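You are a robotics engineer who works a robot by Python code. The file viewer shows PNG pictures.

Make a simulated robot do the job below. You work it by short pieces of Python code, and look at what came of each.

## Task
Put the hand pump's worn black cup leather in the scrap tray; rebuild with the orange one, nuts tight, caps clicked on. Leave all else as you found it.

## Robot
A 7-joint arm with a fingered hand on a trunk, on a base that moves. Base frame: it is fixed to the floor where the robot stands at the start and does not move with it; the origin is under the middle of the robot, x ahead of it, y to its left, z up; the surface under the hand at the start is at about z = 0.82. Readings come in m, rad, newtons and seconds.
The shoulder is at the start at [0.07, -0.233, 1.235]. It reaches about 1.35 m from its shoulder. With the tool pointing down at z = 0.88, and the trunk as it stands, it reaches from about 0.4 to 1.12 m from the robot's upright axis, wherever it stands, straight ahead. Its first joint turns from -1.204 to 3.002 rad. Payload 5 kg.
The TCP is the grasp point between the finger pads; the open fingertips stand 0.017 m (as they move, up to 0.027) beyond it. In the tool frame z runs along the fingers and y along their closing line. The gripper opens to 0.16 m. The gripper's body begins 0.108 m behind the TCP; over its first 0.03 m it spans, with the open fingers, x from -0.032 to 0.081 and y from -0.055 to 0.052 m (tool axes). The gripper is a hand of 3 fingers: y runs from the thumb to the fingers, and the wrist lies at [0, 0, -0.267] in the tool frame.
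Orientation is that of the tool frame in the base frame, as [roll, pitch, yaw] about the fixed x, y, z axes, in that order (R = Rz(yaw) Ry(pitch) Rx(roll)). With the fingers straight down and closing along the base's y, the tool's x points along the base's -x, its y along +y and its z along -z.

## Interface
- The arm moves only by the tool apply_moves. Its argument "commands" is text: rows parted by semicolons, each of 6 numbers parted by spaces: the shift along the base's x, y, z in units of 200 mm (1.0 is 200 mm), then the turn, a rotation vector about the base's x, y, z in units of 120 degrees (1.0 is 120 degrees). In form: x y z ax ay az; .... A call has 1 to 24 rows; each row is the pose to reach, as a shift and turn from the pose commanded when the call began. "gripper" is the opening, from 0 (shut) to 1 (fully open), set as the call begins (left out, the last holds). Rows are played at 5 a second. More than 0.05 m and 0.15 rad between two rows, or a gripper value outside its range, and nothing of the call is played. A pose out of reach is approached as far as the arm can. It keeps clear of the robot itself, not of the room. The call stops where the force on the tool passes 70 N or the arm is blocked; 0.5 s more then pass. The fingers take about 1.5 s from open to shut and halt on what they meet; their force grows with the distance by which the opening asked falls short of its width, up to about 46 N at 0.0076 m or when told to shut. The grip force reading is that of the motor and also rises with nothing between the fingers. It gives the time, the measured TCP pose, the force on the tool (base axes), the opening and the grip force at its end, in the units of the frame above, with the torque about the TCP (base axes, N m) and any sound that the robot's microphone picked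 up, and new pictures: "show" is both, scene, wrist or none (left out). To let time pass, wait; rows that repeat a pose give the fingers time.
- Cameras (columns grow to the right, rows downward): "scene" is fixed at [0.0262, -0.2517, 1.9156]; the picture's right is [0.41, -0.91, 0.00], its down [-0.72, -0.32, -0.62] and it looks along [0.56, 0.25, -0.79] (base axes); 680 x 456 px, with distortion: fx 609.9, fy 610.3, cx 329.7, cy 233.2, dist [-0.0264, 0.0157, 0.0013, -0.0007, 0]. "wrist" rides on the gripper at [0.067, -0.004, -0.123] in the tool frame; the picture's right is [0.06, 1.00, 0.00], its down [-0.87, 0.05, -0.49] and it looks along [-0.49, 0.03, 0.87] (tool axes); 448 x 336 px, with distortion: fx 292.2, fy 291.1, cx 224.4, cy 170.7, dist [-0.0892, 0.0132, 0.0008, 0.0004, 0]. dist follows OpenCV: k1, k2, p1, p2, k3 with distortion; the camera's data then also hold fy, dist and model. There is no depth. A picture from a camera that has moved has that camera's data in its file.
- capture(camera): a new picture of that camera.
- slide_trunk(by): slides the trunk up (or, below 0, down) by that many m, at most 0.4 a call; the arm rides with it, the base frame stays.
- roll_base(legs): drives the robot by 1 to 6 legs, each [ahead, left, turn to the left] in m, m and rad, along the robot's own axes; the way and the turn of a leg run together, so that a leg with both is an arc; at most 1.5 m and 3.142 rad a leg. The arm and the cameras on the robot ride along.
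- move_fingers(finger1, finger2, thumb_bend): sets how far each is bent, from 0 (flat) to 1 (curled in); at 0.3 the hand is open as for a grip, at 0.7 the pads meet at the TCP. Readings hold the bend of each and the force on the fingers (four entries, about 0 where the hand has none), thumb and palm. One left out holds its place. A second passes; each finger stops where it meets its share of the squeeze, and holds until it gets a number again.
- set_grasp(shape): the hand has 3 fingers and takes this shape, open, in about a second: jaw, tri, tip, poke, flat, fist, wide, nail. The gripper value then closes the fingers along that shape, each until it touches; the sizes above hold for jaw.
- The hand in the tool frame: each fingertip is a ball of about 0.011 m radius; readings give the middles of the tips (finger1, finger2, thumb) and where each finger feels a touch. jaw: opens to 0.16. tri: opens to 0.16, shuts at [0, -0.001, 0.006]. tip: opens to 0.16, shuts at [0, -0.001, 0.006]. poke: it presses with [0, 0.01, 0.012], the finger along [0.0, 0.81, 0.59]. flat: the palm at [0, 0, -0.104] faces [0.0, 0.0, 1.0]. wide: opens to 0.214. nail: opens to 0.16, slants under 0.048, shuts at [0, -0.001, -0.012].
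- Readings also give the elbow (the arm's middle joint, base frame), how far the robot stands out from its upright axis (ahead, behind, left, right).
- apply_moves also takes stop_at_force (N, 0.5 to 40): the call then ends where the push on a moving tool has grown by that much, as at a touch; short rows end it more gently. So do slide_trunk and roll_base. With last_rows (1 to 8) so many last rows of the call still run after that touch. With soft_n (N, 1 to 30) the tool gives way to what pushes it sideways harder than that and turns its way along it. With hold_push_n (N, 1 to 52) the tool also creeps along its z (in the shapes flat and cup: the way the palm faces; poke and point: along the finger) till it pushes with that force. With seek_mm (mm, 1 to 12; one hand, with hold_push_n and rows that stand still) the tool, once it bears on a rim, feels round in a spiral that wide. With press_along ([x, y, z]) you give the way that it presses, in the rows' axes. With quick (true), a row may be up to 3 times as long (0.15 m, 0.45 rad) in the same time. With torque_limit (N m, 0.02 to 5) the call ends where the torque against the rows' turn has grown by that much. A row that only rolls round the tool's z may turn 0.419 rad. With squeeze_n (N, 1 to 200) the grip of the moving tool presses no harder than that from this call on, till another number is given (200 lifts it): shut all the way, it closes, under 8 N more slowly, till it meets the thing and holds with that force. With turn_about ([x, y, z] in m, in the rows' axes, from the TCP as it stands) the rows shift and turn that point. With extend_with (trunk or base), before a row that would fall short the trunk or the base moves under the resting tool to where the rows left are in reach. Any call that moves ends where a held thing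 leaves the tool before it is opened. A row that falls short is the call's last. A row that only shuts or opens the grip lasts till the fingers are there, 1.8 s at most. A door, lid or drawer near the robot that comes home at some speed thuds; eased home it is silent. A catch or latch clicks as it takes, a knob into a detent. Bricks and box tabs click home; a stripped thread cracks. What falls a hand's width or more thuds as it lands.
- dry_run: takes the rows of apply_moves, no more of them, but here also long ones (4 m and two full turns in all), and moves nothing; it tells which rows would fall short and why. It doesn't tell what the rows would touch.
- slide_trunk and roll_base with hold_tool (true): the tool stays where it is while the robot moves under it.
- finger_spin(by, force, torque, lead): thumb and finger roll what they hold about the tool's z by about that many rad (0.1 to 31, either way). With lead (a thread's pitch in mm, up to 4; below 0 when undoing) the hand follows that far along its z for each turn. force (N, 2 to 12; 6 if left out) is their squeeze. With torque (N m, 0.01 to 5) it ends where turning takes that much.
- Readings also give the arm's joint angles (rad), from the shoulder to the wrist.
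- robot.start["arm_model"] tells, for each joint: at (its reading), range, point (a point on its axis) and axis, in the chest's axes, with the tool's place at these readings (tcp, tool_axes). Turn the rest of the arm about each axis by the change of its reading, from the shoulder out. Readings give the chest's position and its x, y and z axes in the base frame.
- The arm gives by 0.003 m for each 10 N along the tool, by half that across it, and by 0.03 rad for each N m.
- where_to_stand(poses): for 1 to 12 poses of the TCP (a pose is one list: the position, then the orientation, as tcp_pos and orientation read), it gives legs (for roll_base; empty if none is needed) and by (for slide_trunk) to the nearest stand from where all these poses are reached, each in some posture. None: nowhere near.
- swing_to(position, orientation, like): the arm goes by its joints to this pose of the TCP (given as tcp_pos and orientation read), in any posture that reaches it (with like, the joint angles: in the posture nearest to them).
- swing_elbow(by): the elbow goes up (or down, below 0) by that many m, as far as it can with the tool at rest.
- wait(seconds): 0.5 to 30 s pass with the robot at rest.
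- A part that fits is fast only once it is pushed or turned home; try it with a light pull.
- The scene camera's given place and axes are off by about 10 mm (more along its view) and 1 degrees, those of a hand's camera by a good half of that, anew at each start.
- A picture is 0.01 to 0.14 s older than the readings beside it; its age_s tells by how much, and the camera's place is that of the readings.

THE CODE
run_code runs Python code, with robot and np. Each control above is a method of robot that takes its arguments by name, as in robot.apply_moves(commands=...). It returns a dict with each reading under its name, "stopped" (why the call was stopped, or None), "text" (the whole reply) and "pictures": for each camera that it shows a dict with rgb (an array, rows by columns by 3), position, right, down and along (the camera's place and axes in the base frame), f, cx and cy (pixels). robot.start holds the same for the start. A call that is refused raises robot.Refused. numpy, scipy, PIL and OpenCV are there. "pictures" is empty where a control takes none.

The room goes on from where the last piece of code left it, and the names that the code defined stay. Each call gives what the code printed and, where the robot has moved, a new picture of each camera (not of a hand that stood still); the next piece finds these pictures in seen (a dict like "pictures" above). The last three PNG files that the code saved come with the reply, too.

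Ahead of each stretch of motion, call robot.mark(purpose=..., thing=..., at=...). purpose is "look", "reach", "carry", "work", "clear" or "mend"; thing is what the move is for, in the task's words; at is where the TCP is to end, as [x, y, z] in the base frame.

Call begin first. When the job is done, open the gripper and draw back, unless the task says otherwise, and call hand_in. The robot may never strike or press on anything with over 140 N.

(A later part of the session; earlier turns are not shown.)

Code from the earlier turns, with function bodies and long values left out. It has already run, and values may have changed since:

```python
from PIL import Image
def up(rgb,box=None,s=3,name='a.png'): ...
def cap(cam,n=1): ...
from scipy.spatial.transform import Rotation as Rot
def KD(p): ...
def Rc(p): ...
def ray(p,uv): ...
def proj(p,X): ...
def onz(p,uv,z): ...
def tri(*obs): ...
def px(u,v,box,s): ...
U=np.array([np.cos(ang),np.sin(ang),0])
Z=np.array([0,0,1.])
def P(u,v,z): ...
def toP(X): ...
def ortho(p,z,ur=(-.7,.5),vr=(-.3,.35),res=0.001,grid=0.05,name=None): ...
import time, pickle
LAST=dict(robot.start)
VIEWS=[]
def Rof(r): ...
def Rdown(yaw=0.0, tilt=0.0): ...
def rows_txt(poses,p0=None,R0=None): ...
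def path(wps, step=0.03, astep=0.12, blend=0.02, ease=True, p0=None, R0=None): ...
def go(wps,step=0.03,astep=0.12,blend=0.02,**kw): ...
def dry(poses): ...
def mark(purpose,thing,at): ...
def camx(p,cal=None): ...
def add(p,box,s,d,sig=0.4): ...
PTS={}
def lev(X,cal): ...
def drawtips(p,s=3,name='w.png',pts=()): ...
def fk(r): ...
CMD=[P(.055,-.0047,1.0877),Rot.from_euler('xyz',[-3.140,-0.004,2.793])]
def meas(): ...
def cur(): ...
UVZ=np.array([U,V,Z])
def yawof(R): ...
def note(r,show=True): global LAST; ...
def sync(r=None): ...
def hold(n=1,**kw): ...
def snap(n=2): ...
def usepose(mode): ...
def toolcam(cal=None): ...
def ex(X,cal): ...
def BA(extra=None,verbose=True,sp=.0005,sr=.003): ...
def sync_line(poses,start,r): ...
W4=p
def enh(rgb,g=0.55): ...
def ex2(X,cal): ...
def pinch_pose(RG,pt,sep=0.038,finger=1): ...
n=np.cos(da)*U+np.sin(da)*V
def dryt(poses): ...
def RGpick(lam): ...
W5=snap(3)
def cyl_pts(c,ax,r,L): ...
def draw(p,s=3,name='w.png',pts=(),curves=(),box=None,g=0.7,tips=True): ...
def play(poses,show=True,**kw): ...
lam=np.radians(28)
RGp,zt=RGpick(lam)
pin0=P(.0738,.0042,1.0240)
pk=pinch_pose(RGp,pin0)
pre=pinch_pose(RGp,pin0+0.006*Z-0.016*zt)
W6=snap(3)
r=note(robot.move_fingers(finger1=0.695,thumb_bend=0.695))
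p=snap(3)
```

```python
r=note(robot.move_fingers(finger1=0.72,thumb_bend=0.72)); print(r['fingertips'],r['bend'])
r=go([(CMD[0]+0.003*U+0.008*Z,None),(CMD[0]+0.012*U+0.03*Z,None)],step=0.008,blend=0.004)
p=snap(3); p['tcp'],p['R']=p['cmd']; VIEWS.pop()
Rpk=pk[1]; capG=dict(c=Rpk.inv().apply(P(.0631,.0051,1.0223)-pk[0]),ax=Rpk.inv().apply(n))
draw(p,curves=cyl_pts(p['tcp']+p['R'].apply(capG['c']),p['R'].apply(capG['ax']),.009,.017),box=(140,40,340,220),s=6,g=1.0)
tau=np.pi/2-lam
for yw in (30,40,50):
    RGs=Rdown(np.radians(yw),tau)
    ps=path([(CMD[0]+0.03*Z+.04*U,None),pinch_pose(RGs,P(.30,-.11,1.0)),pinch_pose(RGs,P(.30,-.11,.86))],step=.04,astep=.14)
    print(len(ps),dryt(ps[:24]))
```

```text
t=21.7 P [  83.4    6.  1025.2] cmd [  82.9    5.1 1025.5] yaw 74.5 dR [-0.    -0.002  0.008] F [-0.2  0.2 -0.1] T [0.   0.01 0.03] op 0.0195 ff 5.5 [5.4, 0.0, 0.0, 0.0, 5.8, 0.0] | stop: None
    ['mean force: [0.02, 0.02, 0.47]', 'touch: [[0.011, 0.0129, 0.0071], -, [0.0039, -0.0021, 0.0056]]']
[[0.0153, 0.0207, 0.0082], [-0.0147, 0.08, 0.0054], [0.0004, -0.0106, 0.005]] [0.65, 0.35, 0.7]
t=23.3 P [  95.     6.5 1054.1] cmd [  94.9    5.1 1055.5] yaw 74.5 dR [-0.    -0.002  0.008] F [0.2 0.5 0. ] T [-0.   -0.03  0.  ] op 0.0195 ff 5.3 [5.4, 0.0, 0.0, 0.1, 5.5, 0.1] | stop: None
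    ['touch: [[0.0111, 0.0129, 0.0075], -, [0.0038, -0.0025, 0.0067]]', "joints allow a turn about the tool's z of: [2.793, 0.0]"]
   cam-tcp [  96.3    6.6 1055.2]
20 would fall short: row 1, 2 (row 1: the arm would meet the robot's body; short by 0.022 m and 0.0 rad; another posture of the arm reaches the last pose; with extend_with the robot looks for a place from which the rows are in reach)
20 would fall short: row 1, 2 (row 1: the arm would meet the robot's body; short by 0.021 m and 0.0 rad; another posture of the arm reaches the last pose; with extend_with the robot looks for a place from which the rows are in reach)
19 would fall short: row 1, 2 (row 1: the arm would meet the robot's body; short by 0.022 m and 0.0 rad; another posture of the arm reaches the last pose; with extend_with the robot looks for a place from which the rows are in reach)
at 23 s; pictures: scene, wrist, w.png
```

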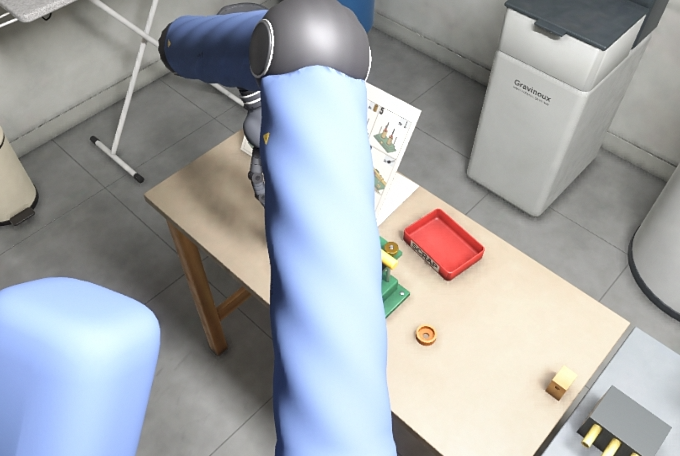

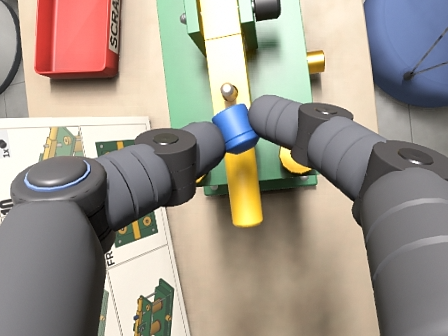

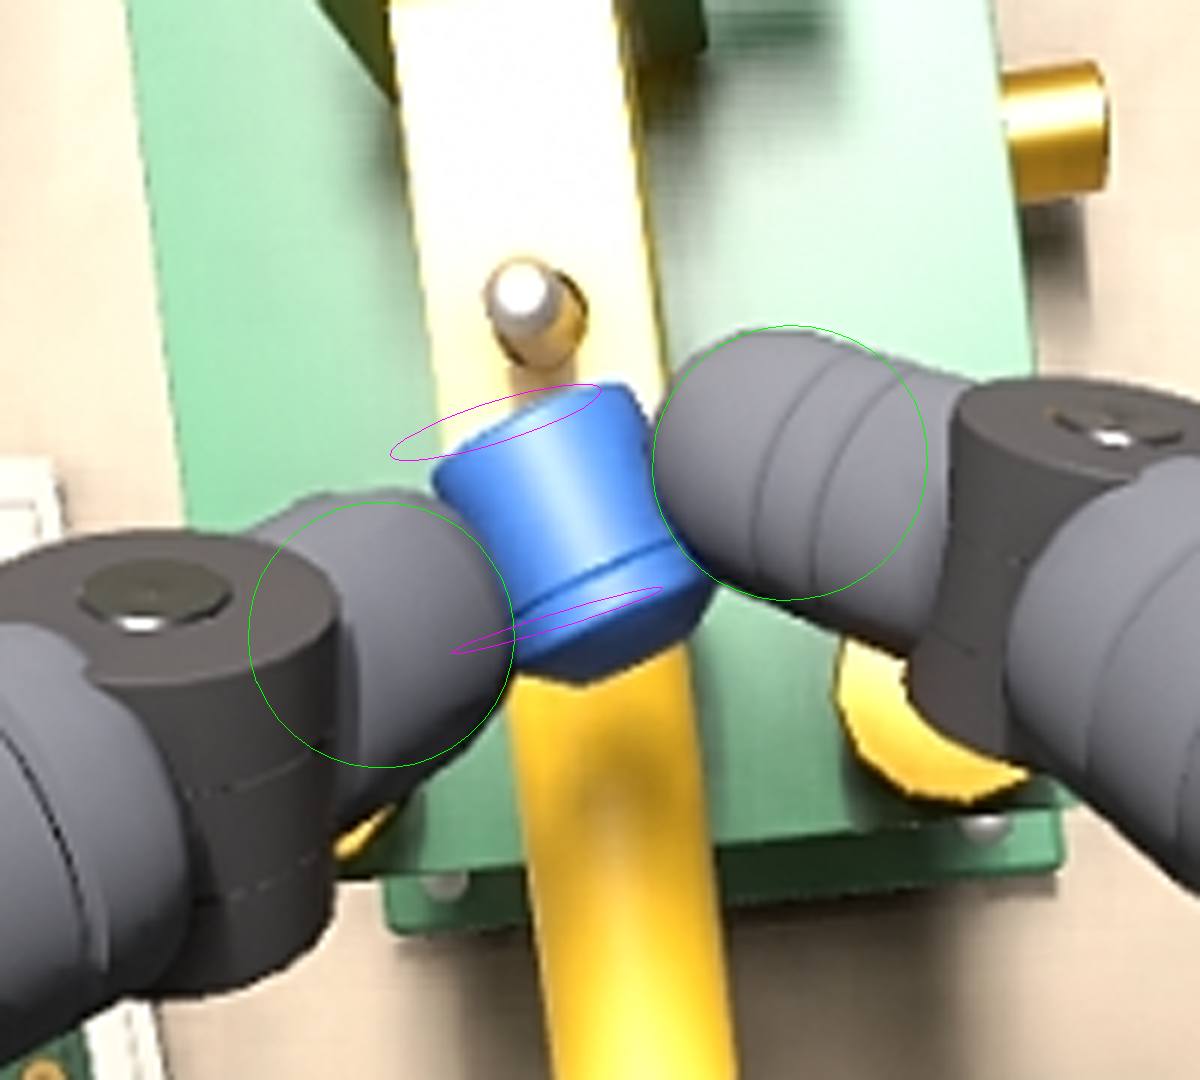

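```python
tc=toolcam(); tips=np.array(LAST['fingertips']); pc=(tips[0]+tips[2])/2
def ondist(uv):
    o,d=ray(tc,px(*uv,(140,40),6)); nrm=(pc-o)/np.linalg.norm(pc-o)
    # plane through the pinch centre holding the old cap axis and the pinch line
    nn=np.cross(capG['ax'],tips[0]-tips[2]); nn/=np.linalg.norm(nn); return o+d*((pc-o)@nn)/(d@nn)
a,b,c2=ondist((433,478)),ondist((624,385)),ondist((718,587))
ax=(c2-b)/np.linalg.norm(c2-b); ax2=np.cross(np.cross(b-a,ax),b-a); ax2/=np.linalg.norm(ax2); 
print(np.linalg.norm(b-a),ax,ax2,capG['ax'],(a+b)/2,pc)
capG=dict(c=(a+b)/2,ax=(ax+ax2)/np.linalg.norm(ax+ax2))
def align(R,ax_t,target=Z):
    a=R.apply(ax_t); cr=np.cross(a,target); return Rot.from_rotvec(cr/np.linalg.norm(cr)*np.arctan2(np.linalg.norm(cr),a@target))*R
for yw in (30,40,50):
    Rs=align(pinch_pose(Rdown(np.radians(yw),tau),P(0,0,0))[1],capG['ax'])
    f=lambda X:(X-Rs.apply(capG['c']),Rs)
    mid=(P(.14,-.02,1.09),Rot.from_rotvec((Rs*CMD[1].inv()).as_rotvec()*.35)*CMD[1])
    ps=path([mid,f(P(.32,-.115,1.0)),f(P(.32,-.115,.85))],step=.04,astep=.14)
    print(len(ps),UVZ@Rs.apply([0,0,1]),dryt(ps[:24]))
    print([ (UVZ@Rs.apply(np.array(q)-capG['c'])*1000).round() for q in (tips[0],tips[2],[.081,0,-.138],[.081,0,-.108],[.035,.055,-.108],[.015,.045,-.04])])
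```

```text
0.017317771336542803 [-0.755   0.4688 -0.4584] [-0.7523  0.4738 -0.4578] [-0.8112  0.3485 -0.4695] [ 0.0155 -0.0003  0.0114] [0.0073 0.0046 0.0065]
20 [ 0.498   0.7363 -0.4581] every row is in reach
[array([16., -8., 12.]), array([-16.,   8.,  10.]), array([ -60., -151.,   19.]), array([ -45., -129.,    5.]), array([  -9., -115.,   66.]), array([ 12., -50.,  45.])]
19 [ 0.6183  0.6386 -0.4581] every row is in reach
[array([ 14., -11.,  12.]), array([-14.,  11.,  10.]), array([ -85., -138.,   19.]), array([ -66., -119.,    5.]), array([ -29., -112.,   66.]), array([  3., -51.,  45.])]
19 [ 0.7198  0.5215 -0.4581] every row is in reach
[array([ 12., -13.,  12.]), array([-12.,  13.,  10.]), array([-108., -121.,   19.]), array([ -86., -106.,    5.]), array([ -48., -105.,   66.]), array([ -6., -51.,  45.])]
at 23 s; pictures: scene, wrist
```

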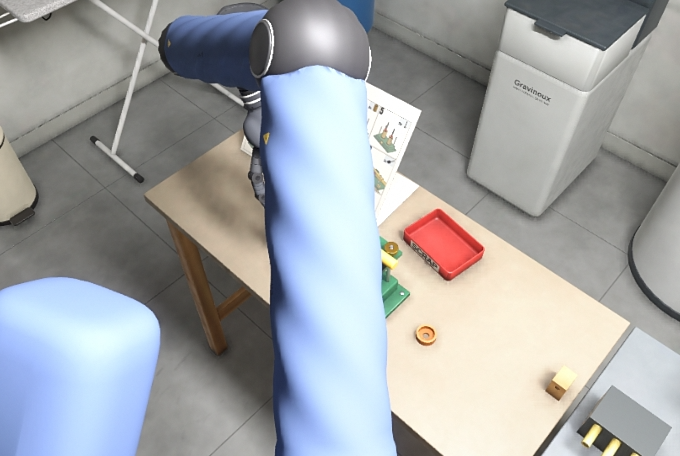

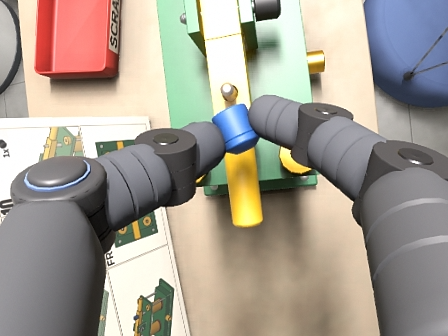

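```python
Rs=align(pinch_pose(Rdown(np.radians(32),tau),P(0,0,0))[1],capG['ax'])
f=lambda X:(X-Rs.apply(capG['c']),Rs)
mid=(P(.14,-.02,1.09),Rot.from_rotvec((Rs*CMD[1].inv()).as_rotvec()*.35)*CMD[1])
ps=path([mid,f(P(.29,-.10,.99)),f(P(.29,-.10,.852))],step=.04,astep=.14,blend=.04)
t=dryt(ps); print(len(ps),t)
if t.startswith('every'):
    mark('carry','left blue cap',f(P(.29,-.10,.828))[0])
    r=play(ps); print(r['joint angles'],r['fingertips'])
    p=snap(3); p['tcp'],p['R']=p['cmd']
    draw(p,curves=cyl_pts(p['tcp']+p['R'].apply(capG['c']),p['R'].apply(capG['ax']),.009,.017),g=1.0,pts=list(PTS.values()))
    up(cap('scene',2)['rgb'],(150,130,330,290),6,'s.png')
```

```text
19 every row is in reach
t=27.5 P [282.6 -98.6 867.7] cmd [281.2 -98.6 869. ] yaw -17.5 dR [-0.001 -0.005 -0.003] F [-0.5  0.3 -0.2] T [ 0.02  0.   -0.02] op 0.0195 ff 5.7 [5.4, 0.0, 0.0, 0.0, 5.5, 0.1] | stop: None
    ['touch: [[0.0104, 0.0125, 0.0075], -, [0.0041, -0.0022, 0.0061]]', "joints allow a turn about the tool's z of: [0.349, -5.585]"]
[1.801, -0.347, -2.126, 1.822, -1.361, -0.969, 2.634] [[0.0153, 0.0207, 0.0082], [-0.0147, 0.08, 0.0054], [-0.0006, -0.0114, 0.0048]]
   cam-tcp [282.  -98.4 868.7]
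at 27 s; pictures: scene, wrist, w.png, s.png
```

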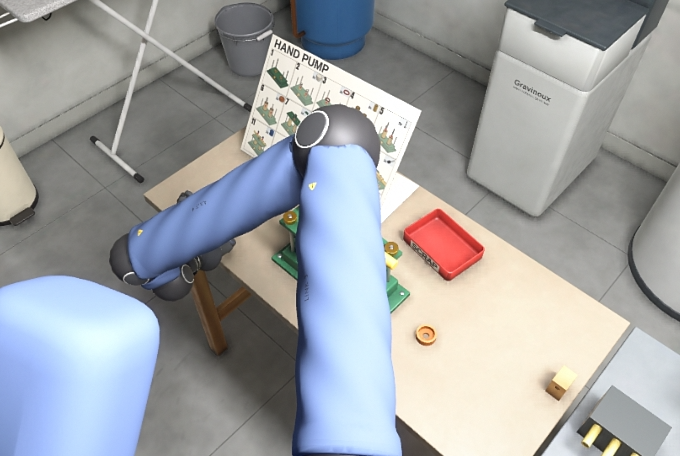

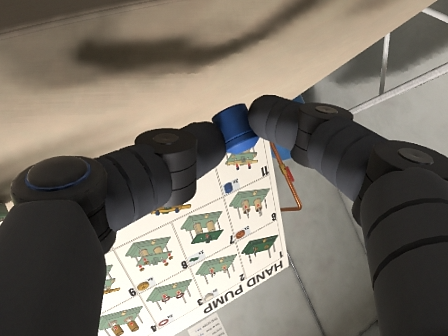

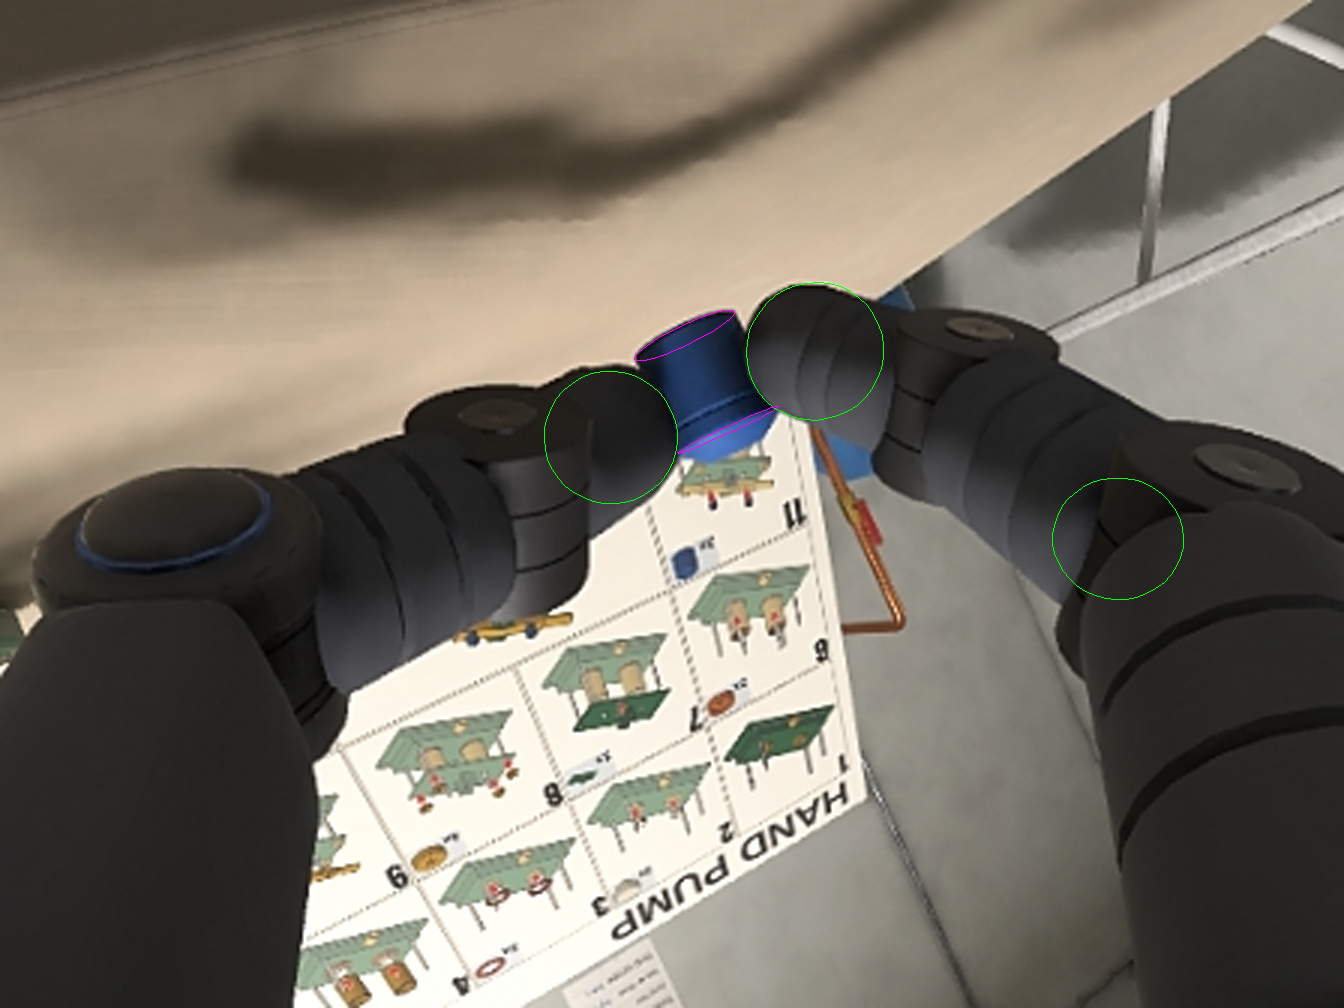

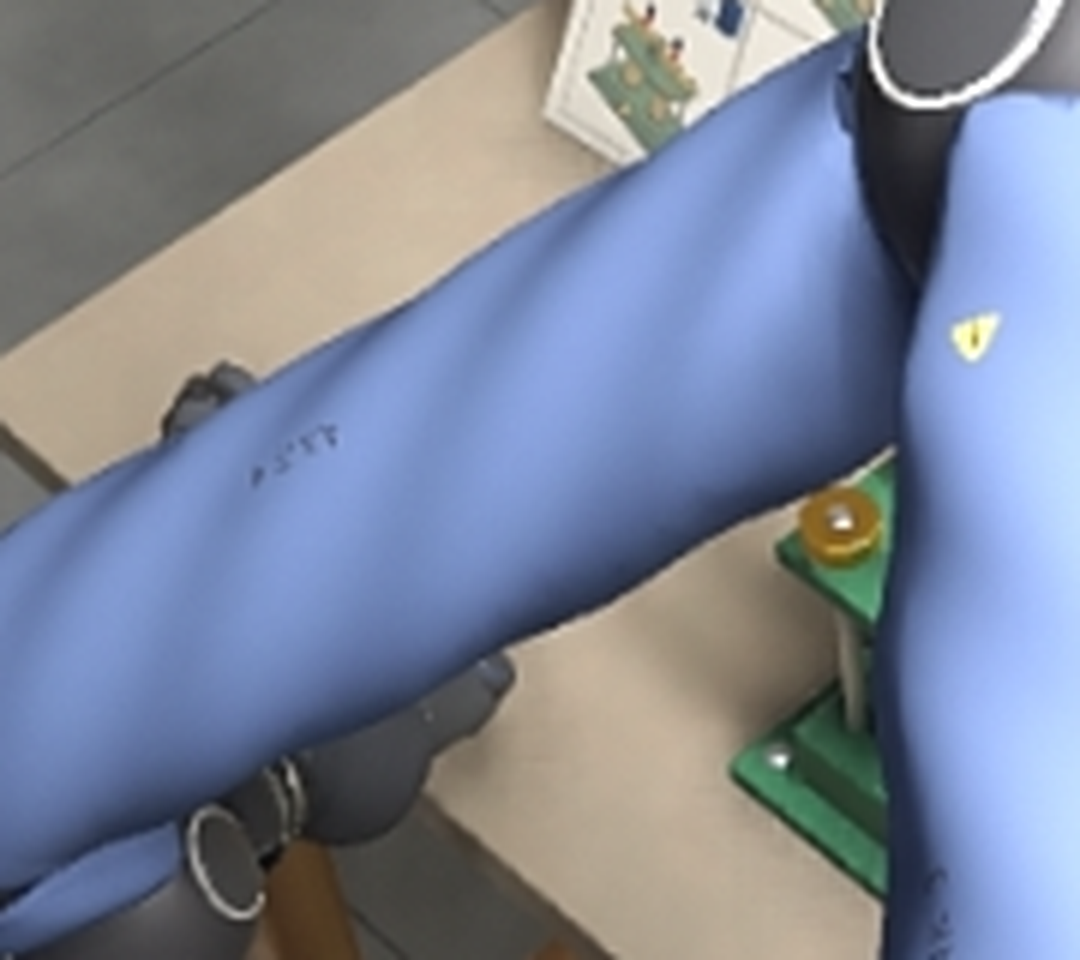

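```python
sheet=p
r=go([(CMD[0]-0.036*Z,None)],step=0.003,stop_at_force=1.8)
print('cap base',toP(CMD[0]+CMD[1].apply(capG['c']))*1000)
p=snap(2); p['tcp'],p['R']=p['cmd']; VIEWS.pop()
draw(p,curves=cyl_pts(p['tcp']+p['R'].apply(capG['c']),p['R'].apply(capG['ax']),.009,.017),g=0.8,box=(140,40,340,220),s=6)
im=Image.fromarray(sheet['rgb']).crop((90,130,310,336)).rotate(155,Image.BICUBIC,expand=True); im.resize((im.width*5,im.height*5),Image.BICUBIC).save('s.png')
```

```text
t=30.4 P [280.9 -99.2 839.4] cmd [281.2 -98.6 839.4] yaw -17.5 dR [-0.001 -0.005 -0.003] F [0.3 0.8 1.5] T [-0.03 -0.03 -0.02] op 0.0196 ff 4.5 [4.4, 0.0, 0.1, 0.0, 4.8, 0.0] | stop: stopped in row 12: the force on the tool changed by as much as was asked; the commanded pose now lies on the row's line, as far along as the tool got
    ['touch: [[0.0115, 0.013, 0.0074], -, [0.0033, -0.0035, 0.0066]]', "joints allow a turn about the tool's z of: [0.524, -5.585]", "stopped in row 12: the force on the tool changed by as much as was asked; the commanded pose now lies on the row's line, as far along as the tool got"]
cap base [ 290.     -100.      822.3537]
   cam-tcp [281.7 -97.6 841. ]
at 30 s; pictures: scene, wrist, w.png, s.png
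```

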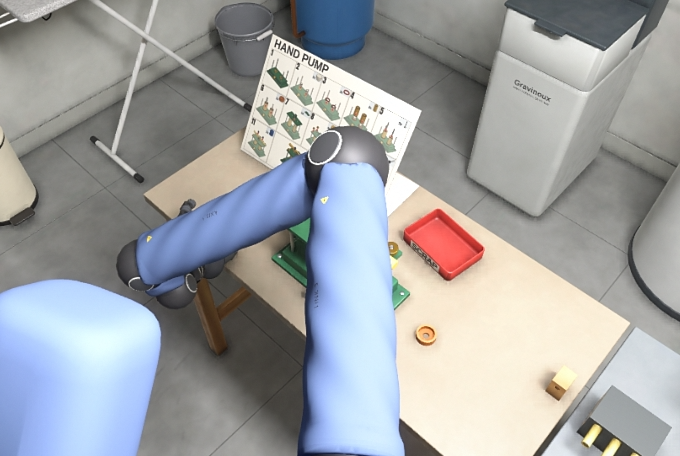

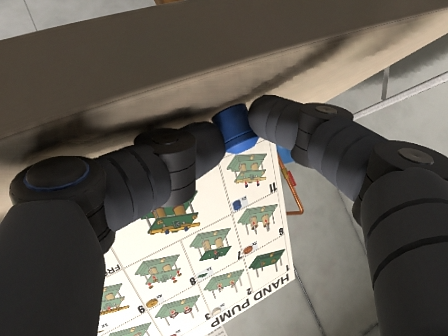

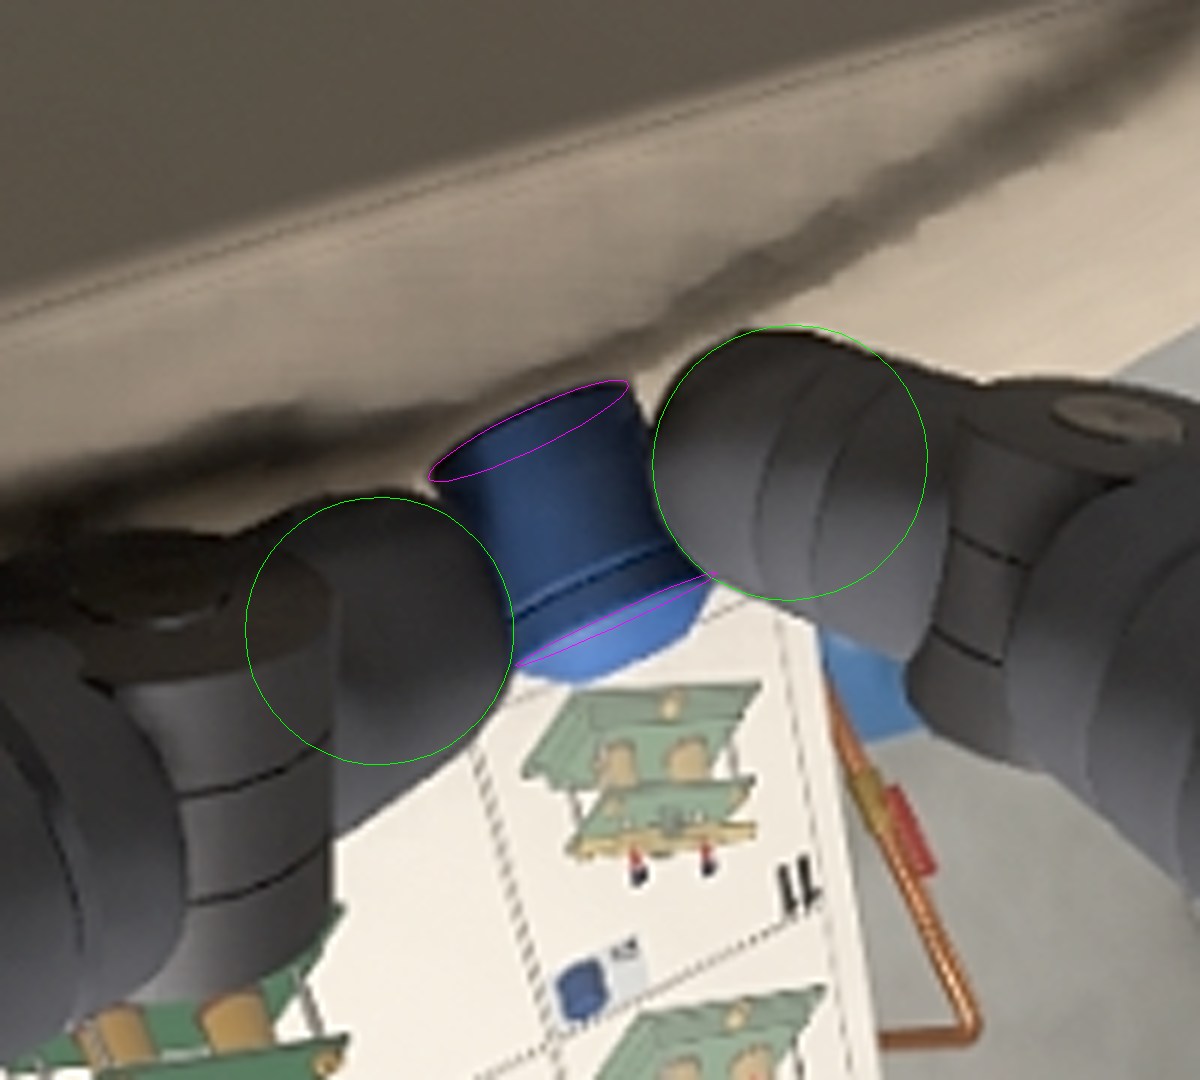

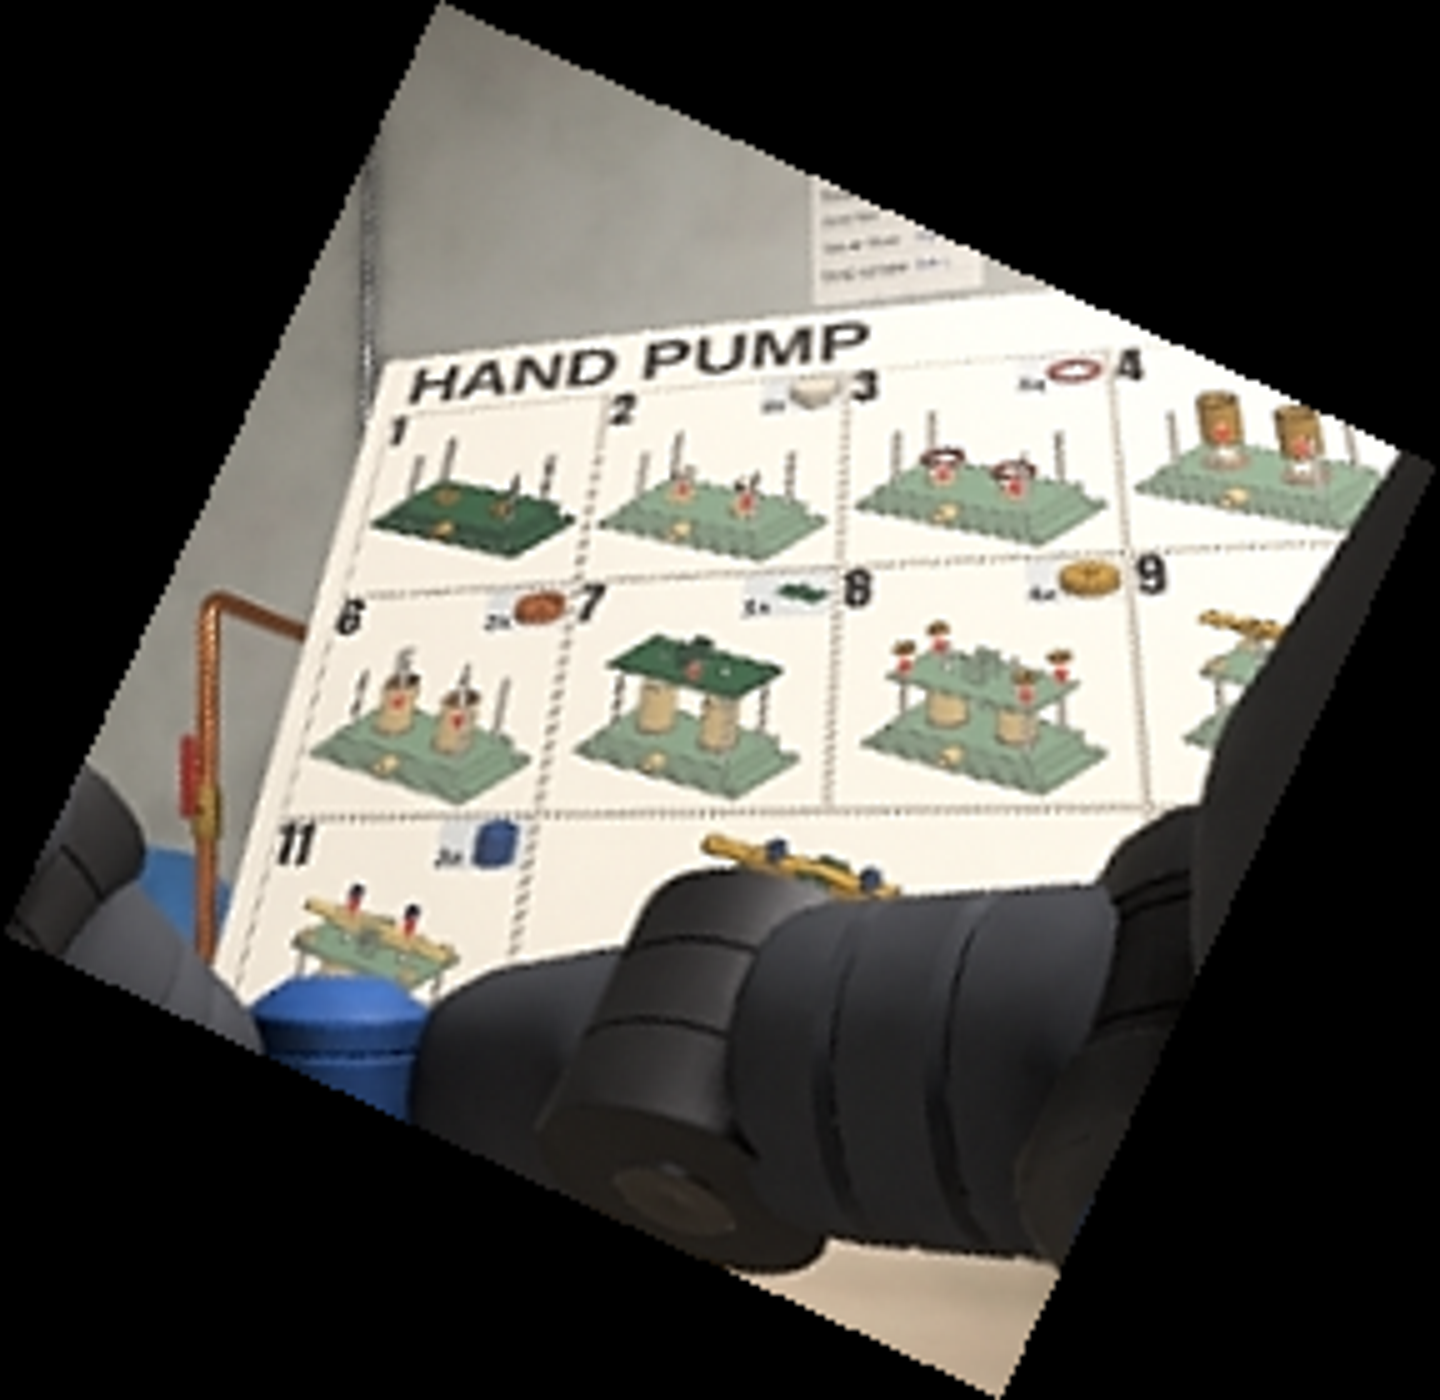

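```python
mark('clear','left blue cap',CMD[0]+0.06*Z)
r=note(robot.move_fingers(finger1=0.60)); print(r['fingertips'])
p=cap('wrist',1); up(enh(p['rgb'],.8),(140,40,340,220),5,'w1.png')
lw=CMD[1].apply(tips[0]-tips[2]); lw[2]=0; lw/=np.linalg.norm(lw)
p0=CMD[0].copy()
r=go([(p0-0.005*lw+0.002*Z,None),(p0-0.006*lw+0.045*Z,None)],step=0.012,blend=0.002)
p=snap(2); p['tcp'],p['R']=p['cmd']; W7=p
draw(p,curves=cyl_pts(P(.29,-.1,.821),Z,.009,.017),g=0.8)
```

```text
t=31.5 P [280.8 -99.2 839.4] cmd [281.2 -98.6 839.4] yaw -17.5 dR [-0.001 -0.005 -0.003] F [-0.3 -0.1 -0.1] T [ 0.02 -0.02 -0.03] op 0.0284 ff 0.3 [0.1, 0.0, 0.0, 0.0, 0.2, 0.0] | stop: None
    ['mean force: [-0.07, 0.23, 0.27]']
[[0.0147, 0.0289, 0.007], [-0.0147, 0.08, 0.0054], [-0.0005, -0.011, 0.005]]
t=33.0 P [276.  -96.2 884.1] cmd [275.9 -95.7 884.4] yaw -17.5 dR [-0.001 -0.005 -0.003] F [-0.4 -0.1  0. ] T [-0.02  0.02 -0.03] op 0.0289 ff 0.0 [0.0, 0.0, 0.1, 0.1, 0.1, 0.0] | stop: None
    ["joints allow a turn about the tool's z of: [0.349, -5.585]"]
   cam-tcp [276.5 -94.8 885.9]
at 33 s; pictures: scene, wrist, w1.png, w.png
```

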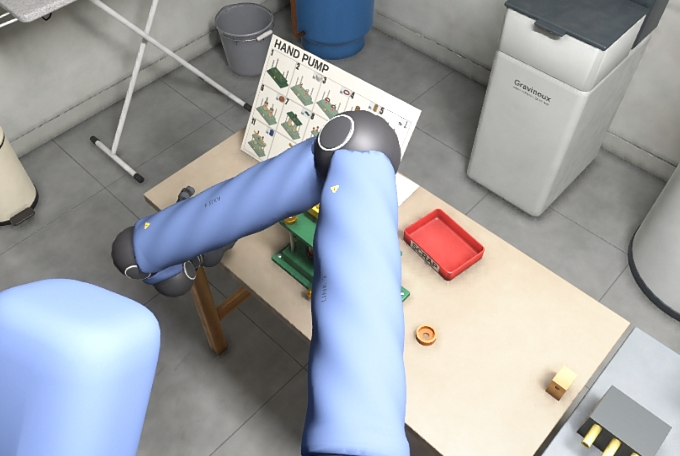

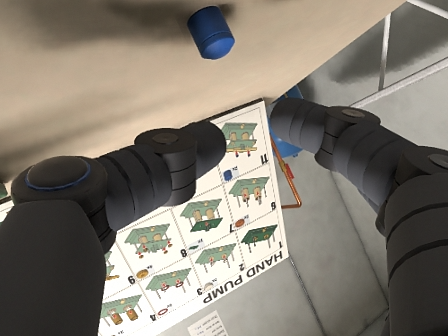

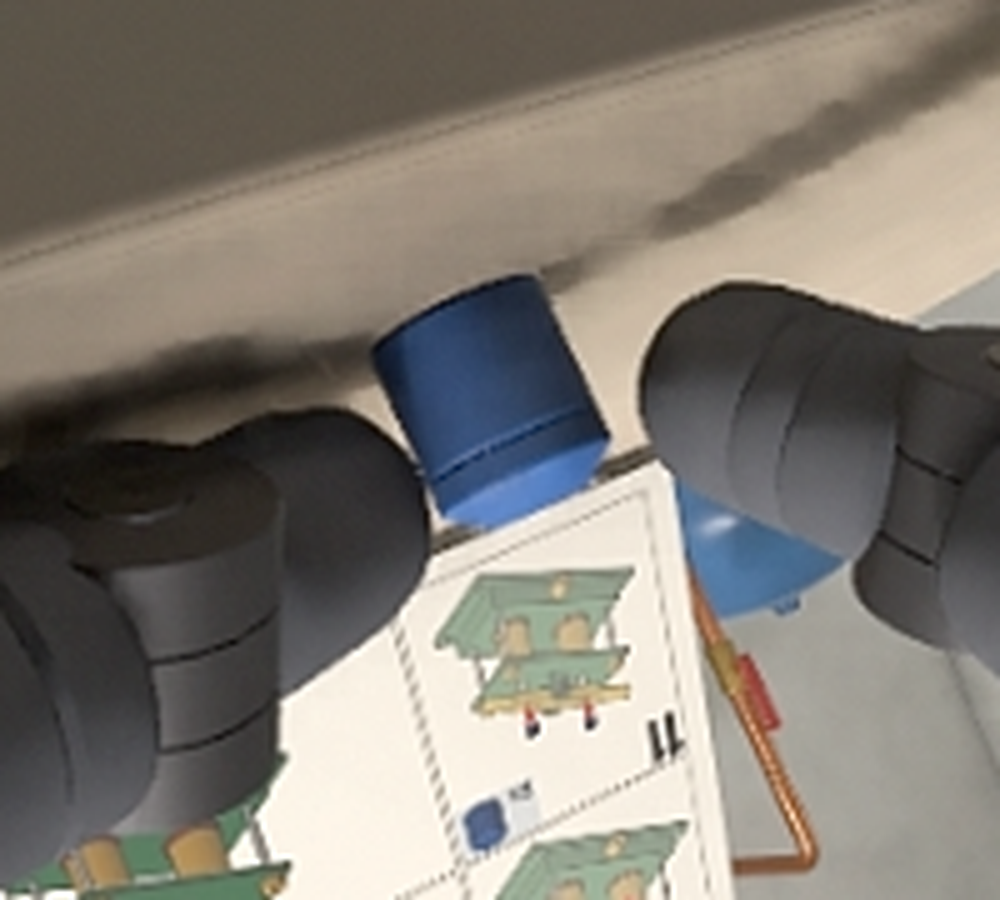

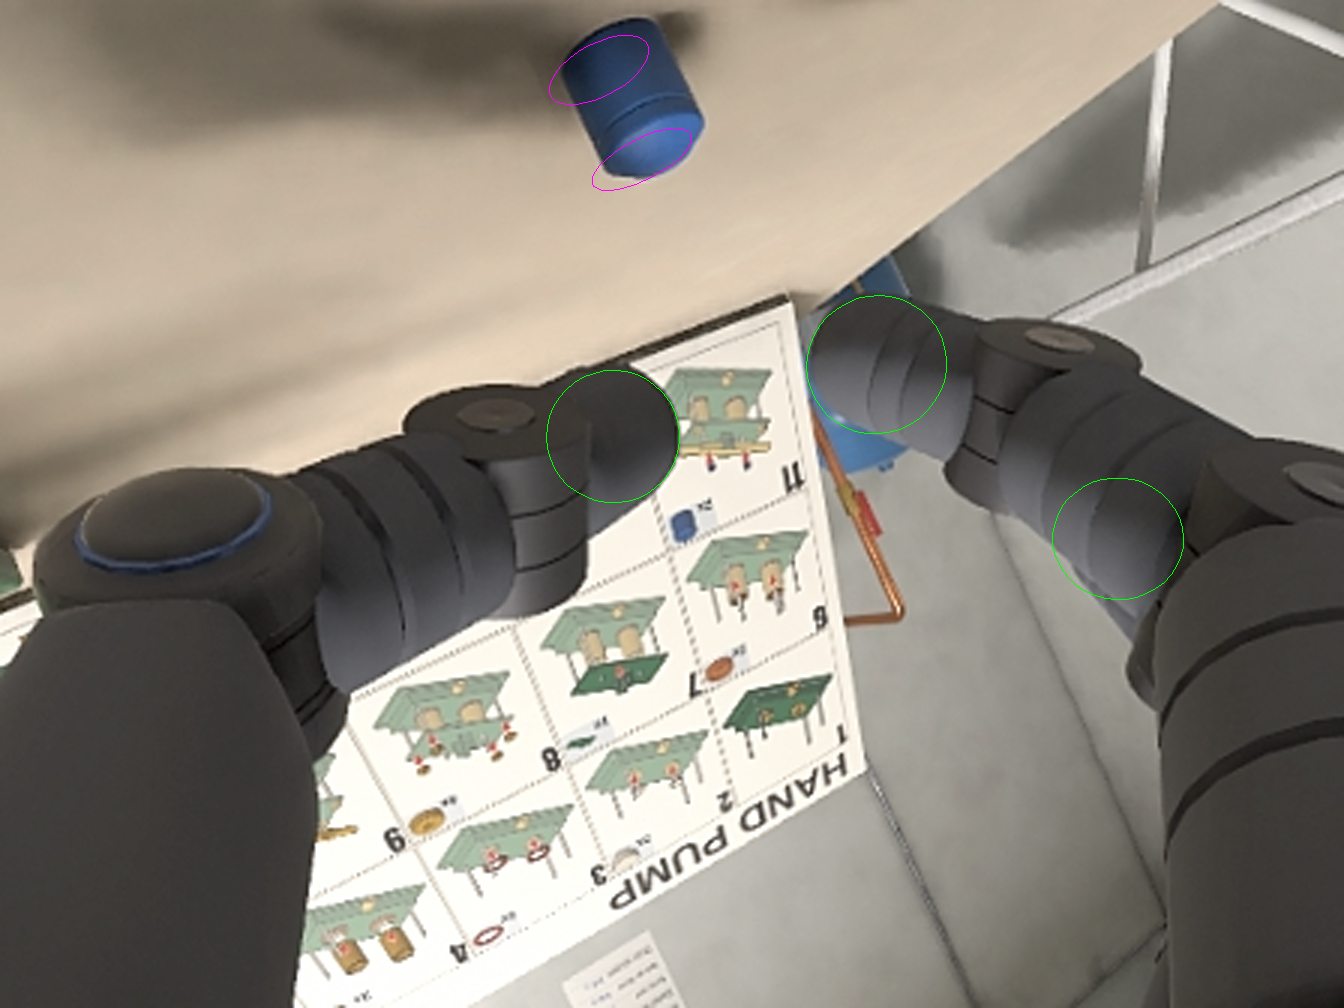

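```python
tc=toolcam()
def onx(uv,x):
    o,d=ray(tc,px(*uv,(0,0),3)); return ((o+d*(x-o[0])/d[0])*1000).round(1)
print('thumb y=-28: distal joint',onx((385,410),.012),'rim L/R',onx((292,425),.011),onx((480,415),.011),' mid joint',onx((55,520),.016),'rim',onx((195,530),.012))
print('finger1 y=26.5: distal',onx((1028,335),.027),'rim',onx((948,330),.026),onx((1110,355),.026),'mid',onx((1310,478),.028),'rim',onx((1180,455),.026))
print('thumb y=-11: distal',onx((497,413),.012),'mid',onx((175,515),.016),'rim',onx((33,570),.012),onx((320,525),.012))
print('finger1 y=20.7: distal',onx((978,328),.027),'mid',onx((1248,465),.028))
print('thumb y=-35: distal',onx((333,410),.012),'mid',onx((0,525),.016))
q=onz(camx(W7),px(656,145,(0,0),3),.8405); print('cap1',toP(q))
for k in ('capR',): print(toP(PTS[k]))
```

```text
thumb y=-28: distal joint [ 12.  -41.3 -16.6] rim L/R [ 11.  -52.9 -20.8] [ 11.  -28.6 -14.4]  mid joint [ 16.  -63.3 -55.2] rim [ 12.  -52.3 -49.4]
finger1 y=26.5: distal [ 27.   46.1 -11.9] rim [26.  35.8 -9.3] [ 26.   57.  -14.7] mid [ 28.   60.3 -53.3] rim [ 26.   51.1 -45.8]
thumb y=-11: distal [ 12.  -26.  -15.6] mid [ 16.  -51.8 -52.9] rim [ 12.  -64.8 -58.4] [ 12.  -39.5 -46.9]
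finger1 y=20.7: distal [ 27.   39.4 -10.5] mid [ 28.   54.8 -51.3]
thumb y=-35: distal [ 12.  -48.3 -17.5] mid [ 16.  -68.2 -56.7]
cap1 [ 0.288  -0.1096  0.8405]
[-0.0525  0.005   1.0331]
at 33 s; pictures: none, as the robot has not moved
```

```python
def rslerp(Ra,Rb,s): return Rot.from_rotvec((Rb*Ra.inv()).as_rotvec()*s)*Ra
R0=Rdown()
tg=P(-.052,.0125,1.032)
mark('reach','right blue cap',tg)
ps=path([(P(.25,-.09,1.0),rslerp(CMD[1],R0,.45)),(P(.13,-.04,1.09),rslerp(CMD[1],R0,.9)),(P(-.052,.0125,1.09),R0),(P(-.052,.0125,1.052),R0)],step=.04,astep=.14,blend=.03)
t=dryt(ps); print(len(ps),t)
if t.startswith('every'):
    r=play(ps,gripper=0.17); print(r['joint angles'],r['fingertips'])
    W8=snap(3); W8['tcp'],W8['R']=W8['cmd']
    draw(W8,pts=list(PTS.values()),curves=cyl_pts(PTS['capR']-0.0195*Z,Z,.009,.017),g=0.8)
```

```text
15 every row is in reach
t=37.0 P [ -52.6   12.5 1052.5] cmd [ -52.    12.5 1052. ] yaw 0.1 dR [-0.006 -0.001  0.002] F [-0.4  0.8 -0.6] T [ 0.02  0.   -0.03] op 0.0269 ff 0.0 [0.0, 0.0, 0.1, 0.1, 0.0, 0.1] | stop: None
    ["joints allow a turn about the tool's z of: [1.222, -5.061]"]
[2.185, 0.36, -2.009, 1.908, -1.194, 0.464, 1.855] [[0.0152, 0.0244, 0.006], [-0.0158, 0.024, 0.0073], [-0.0002, -0.0259, 0.0048]]
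   cam-tcp [ -51.6   13.8 1053.2]
at 37 s; pictures: scene, wrist, w.png
```

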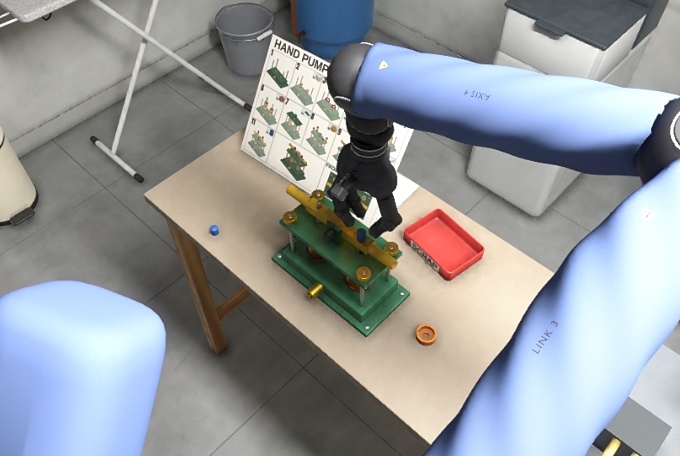

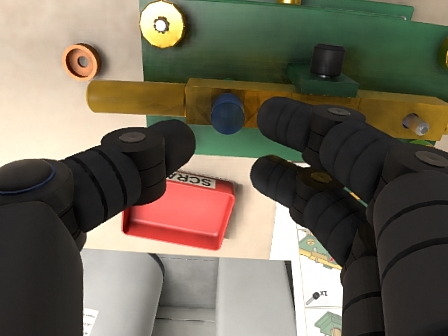

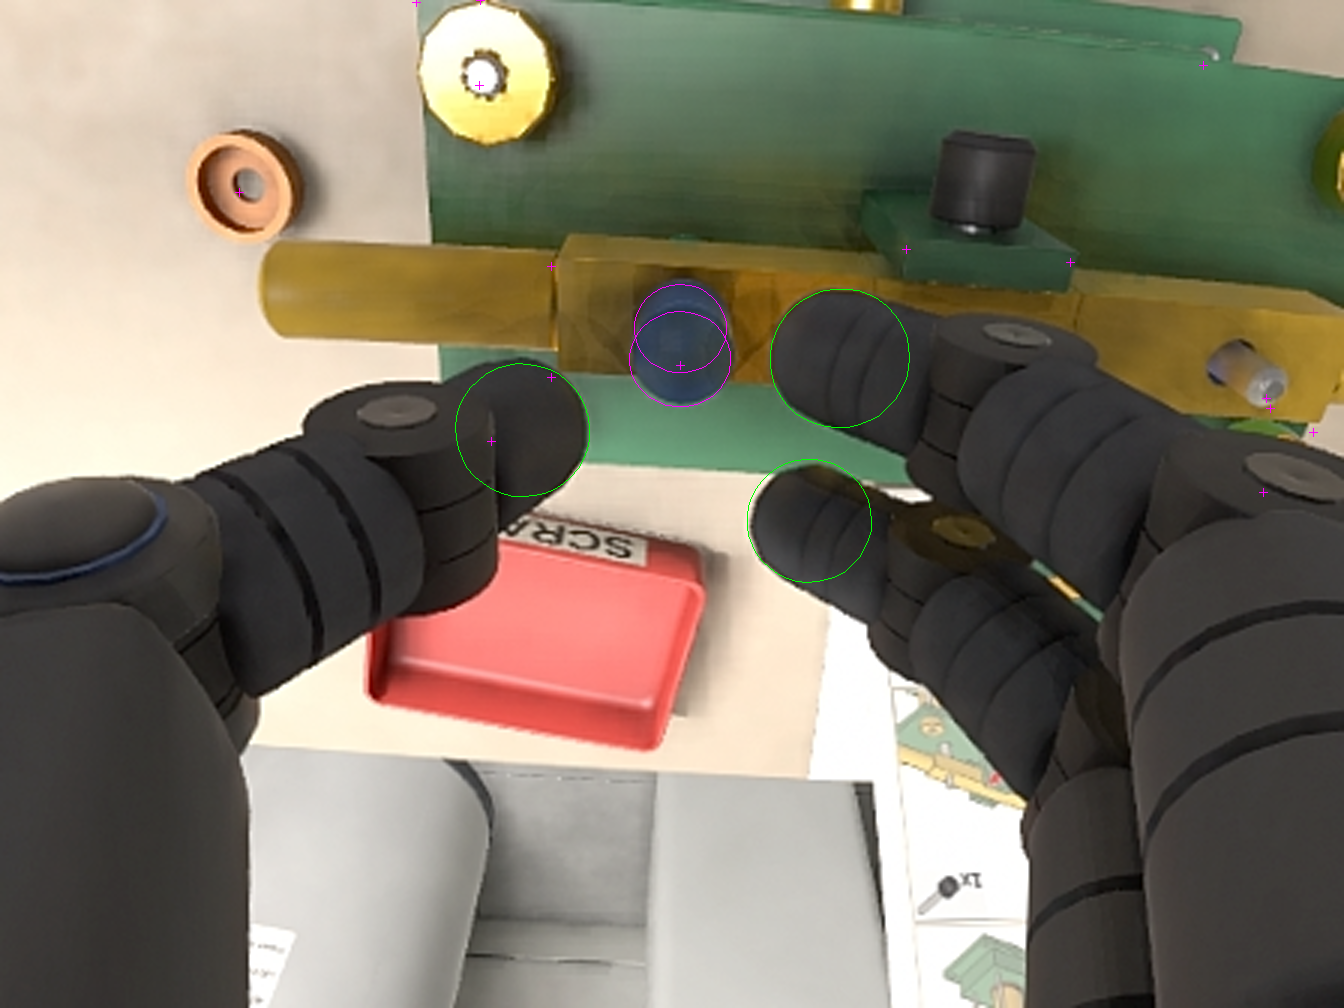

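```python
add(W8,(0,0),3,dict(C=(482,75),eR=(908,241),eL=(1074,254),cup=(240,187),rodL=(1269,388),sNL=(1210,56)),0.5)
t0=time.time(); BA(ex2,sp=.0007); print(time.time()-t0)
cw=camx(W8)
print([toP(onz(cw,px(681,yy,(0,0),3),z))*1000 for yy,z in ((355,1.0305),)], toP(onz(cw,px(681,325,(0,0),3),1.0135))*1000)
draw(W8,pts=list(PTS.values()),curves=cyl_pts(PTS['capR']-0.0195*Z,Z,.009,.017),g=0.6,box=(170,60,290,160),s=9)
```

```text
rms 0.63 w [-0.0044  0.0005 -0.0021  0.005  -0.0203  0.0041] +- [0.0009 0.0007 0.0016 0.0034 0.0033 0.0056] s [ 0.0018 -0.001   0.0011  0.0125  0.0004 -0.0111]
  view [-0.2  0.  -0.3] [ 0.0005 -0.0001 -0.0005]
  view [ 0.2 -0.5  0.7] [ 0.0021 -0.0005  0.0008]
  view [ 0.3 -0.2 -0.2] [0.0003 0.0006 0.0014]
  view [0.2 0.2 0.1] [-0.0006 -0.0005 -0.0013]
  view [ 0.6  0.2 -0.1] [-0.0004 -0.0002 -0.0012]
  view [-0.6 -1.1  0. ] [ 0.0021 -0.0001 -0.0005]
  view [-0.5  0.1  0. ] [0.0006 0.0002 0.0017]
  view [-0.1  0.9 -0. ] [-0.0033 -0.0022 -0.0021]
A [101.8 -34.3 985.8] +- [0.8 0.7 1.4] [0.4, 0.2, 0.3, 0.1, 0.5, 0.2, 0.4, 0.4]
B [101.5  46.3 985.8] +- [0.8 0.7 1.4] [0.4, 0.4, 0.6, 0.1, 0.5]
C [-94.8 -35.5 985.8] +- [1.1 1.  1.4] [0.7, 0.1, 0.4, 0.2]
D [-95.5  44.8 985.8] +- [1.2 1.1 1.4] [0.2, 0.3, 0.3, 0.9, 0.4]
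capL [  58.1    5.5 1031.7] +- [1.1 0.6 2.2] [0.6, 0.1, 0.4, 0.2, 0.6]
capR [ -52.1    4.8 1032.2] +- [1.  0.9 1.5] [0.2, 0.2, 0.4, 0.6]
cup [-219.2   17.2  839.8] +- [1.7 2.2 3.1] [0.1, 0.7, 0.7, 0.1]
eL [  18.8  -14.8 1017.2] +- [0.7 0.6 1.4] [0.5, 0.1, 0.3, 0.7, 0.2, 0.8, 0.4, 0.4]
eR [ -12.5  -14.7 1017.8] +- [0.8 0.7 1.4] [0.4, 0.1, 0.5, 0.2, 0.4, 0.3, 0.2]
lFL [  83.3   16.5 1015.2] +- [0.8 0.6 1.7] [0.1, 0.4, 0.2, 0.1]
lFR [ -77.1   16.1 1013.1] +- [1.3 1.2 2.3] [0.1, 0.4]
lNL [  83.4   -6.2 1013.3] +- [0.6 0.6 0.8] [0.3, 0.4, 1.4, 0.8, 1.0]
lNR [ -77.1   -6.1 1012.4] +- [1.1 1.  1.8] [0.2, 0.3, 0.2]
pNL [118.9 -49.2 969.5] +- [0.8 0.8 1.6] [0.8, 0.4, 0.8, 0.2, 0.3, 0.2, 0.1]
pNR [-111.4  -50.2  969.5] +- [1.2 1.2 1.6] [0.2, 0.1, 0.3]
rodL [  58.8    4.9 1028. ] +- [0.7 0.6 1.4] [0.0, 0.3, 0.2, 0.5]
sNL [132.5 -49.9 838.3] +- [1.2 1.1 2.3] [0.3, 0.2, 0.9, 0.2, 0.1, 0.5, 0.2, 0.5]
sNR [-124.3  -51.4  838.3] +- [1.3 1.5 2.3] [0.2, 0.4, 0.7, 0.2, 0.4]
4.022150039672852
[array([ -52.2347,    5.0942, 1030.5   ])] [ -52.2671    5.308  1013.5   ]
at 37 s; pictures: w.png
```

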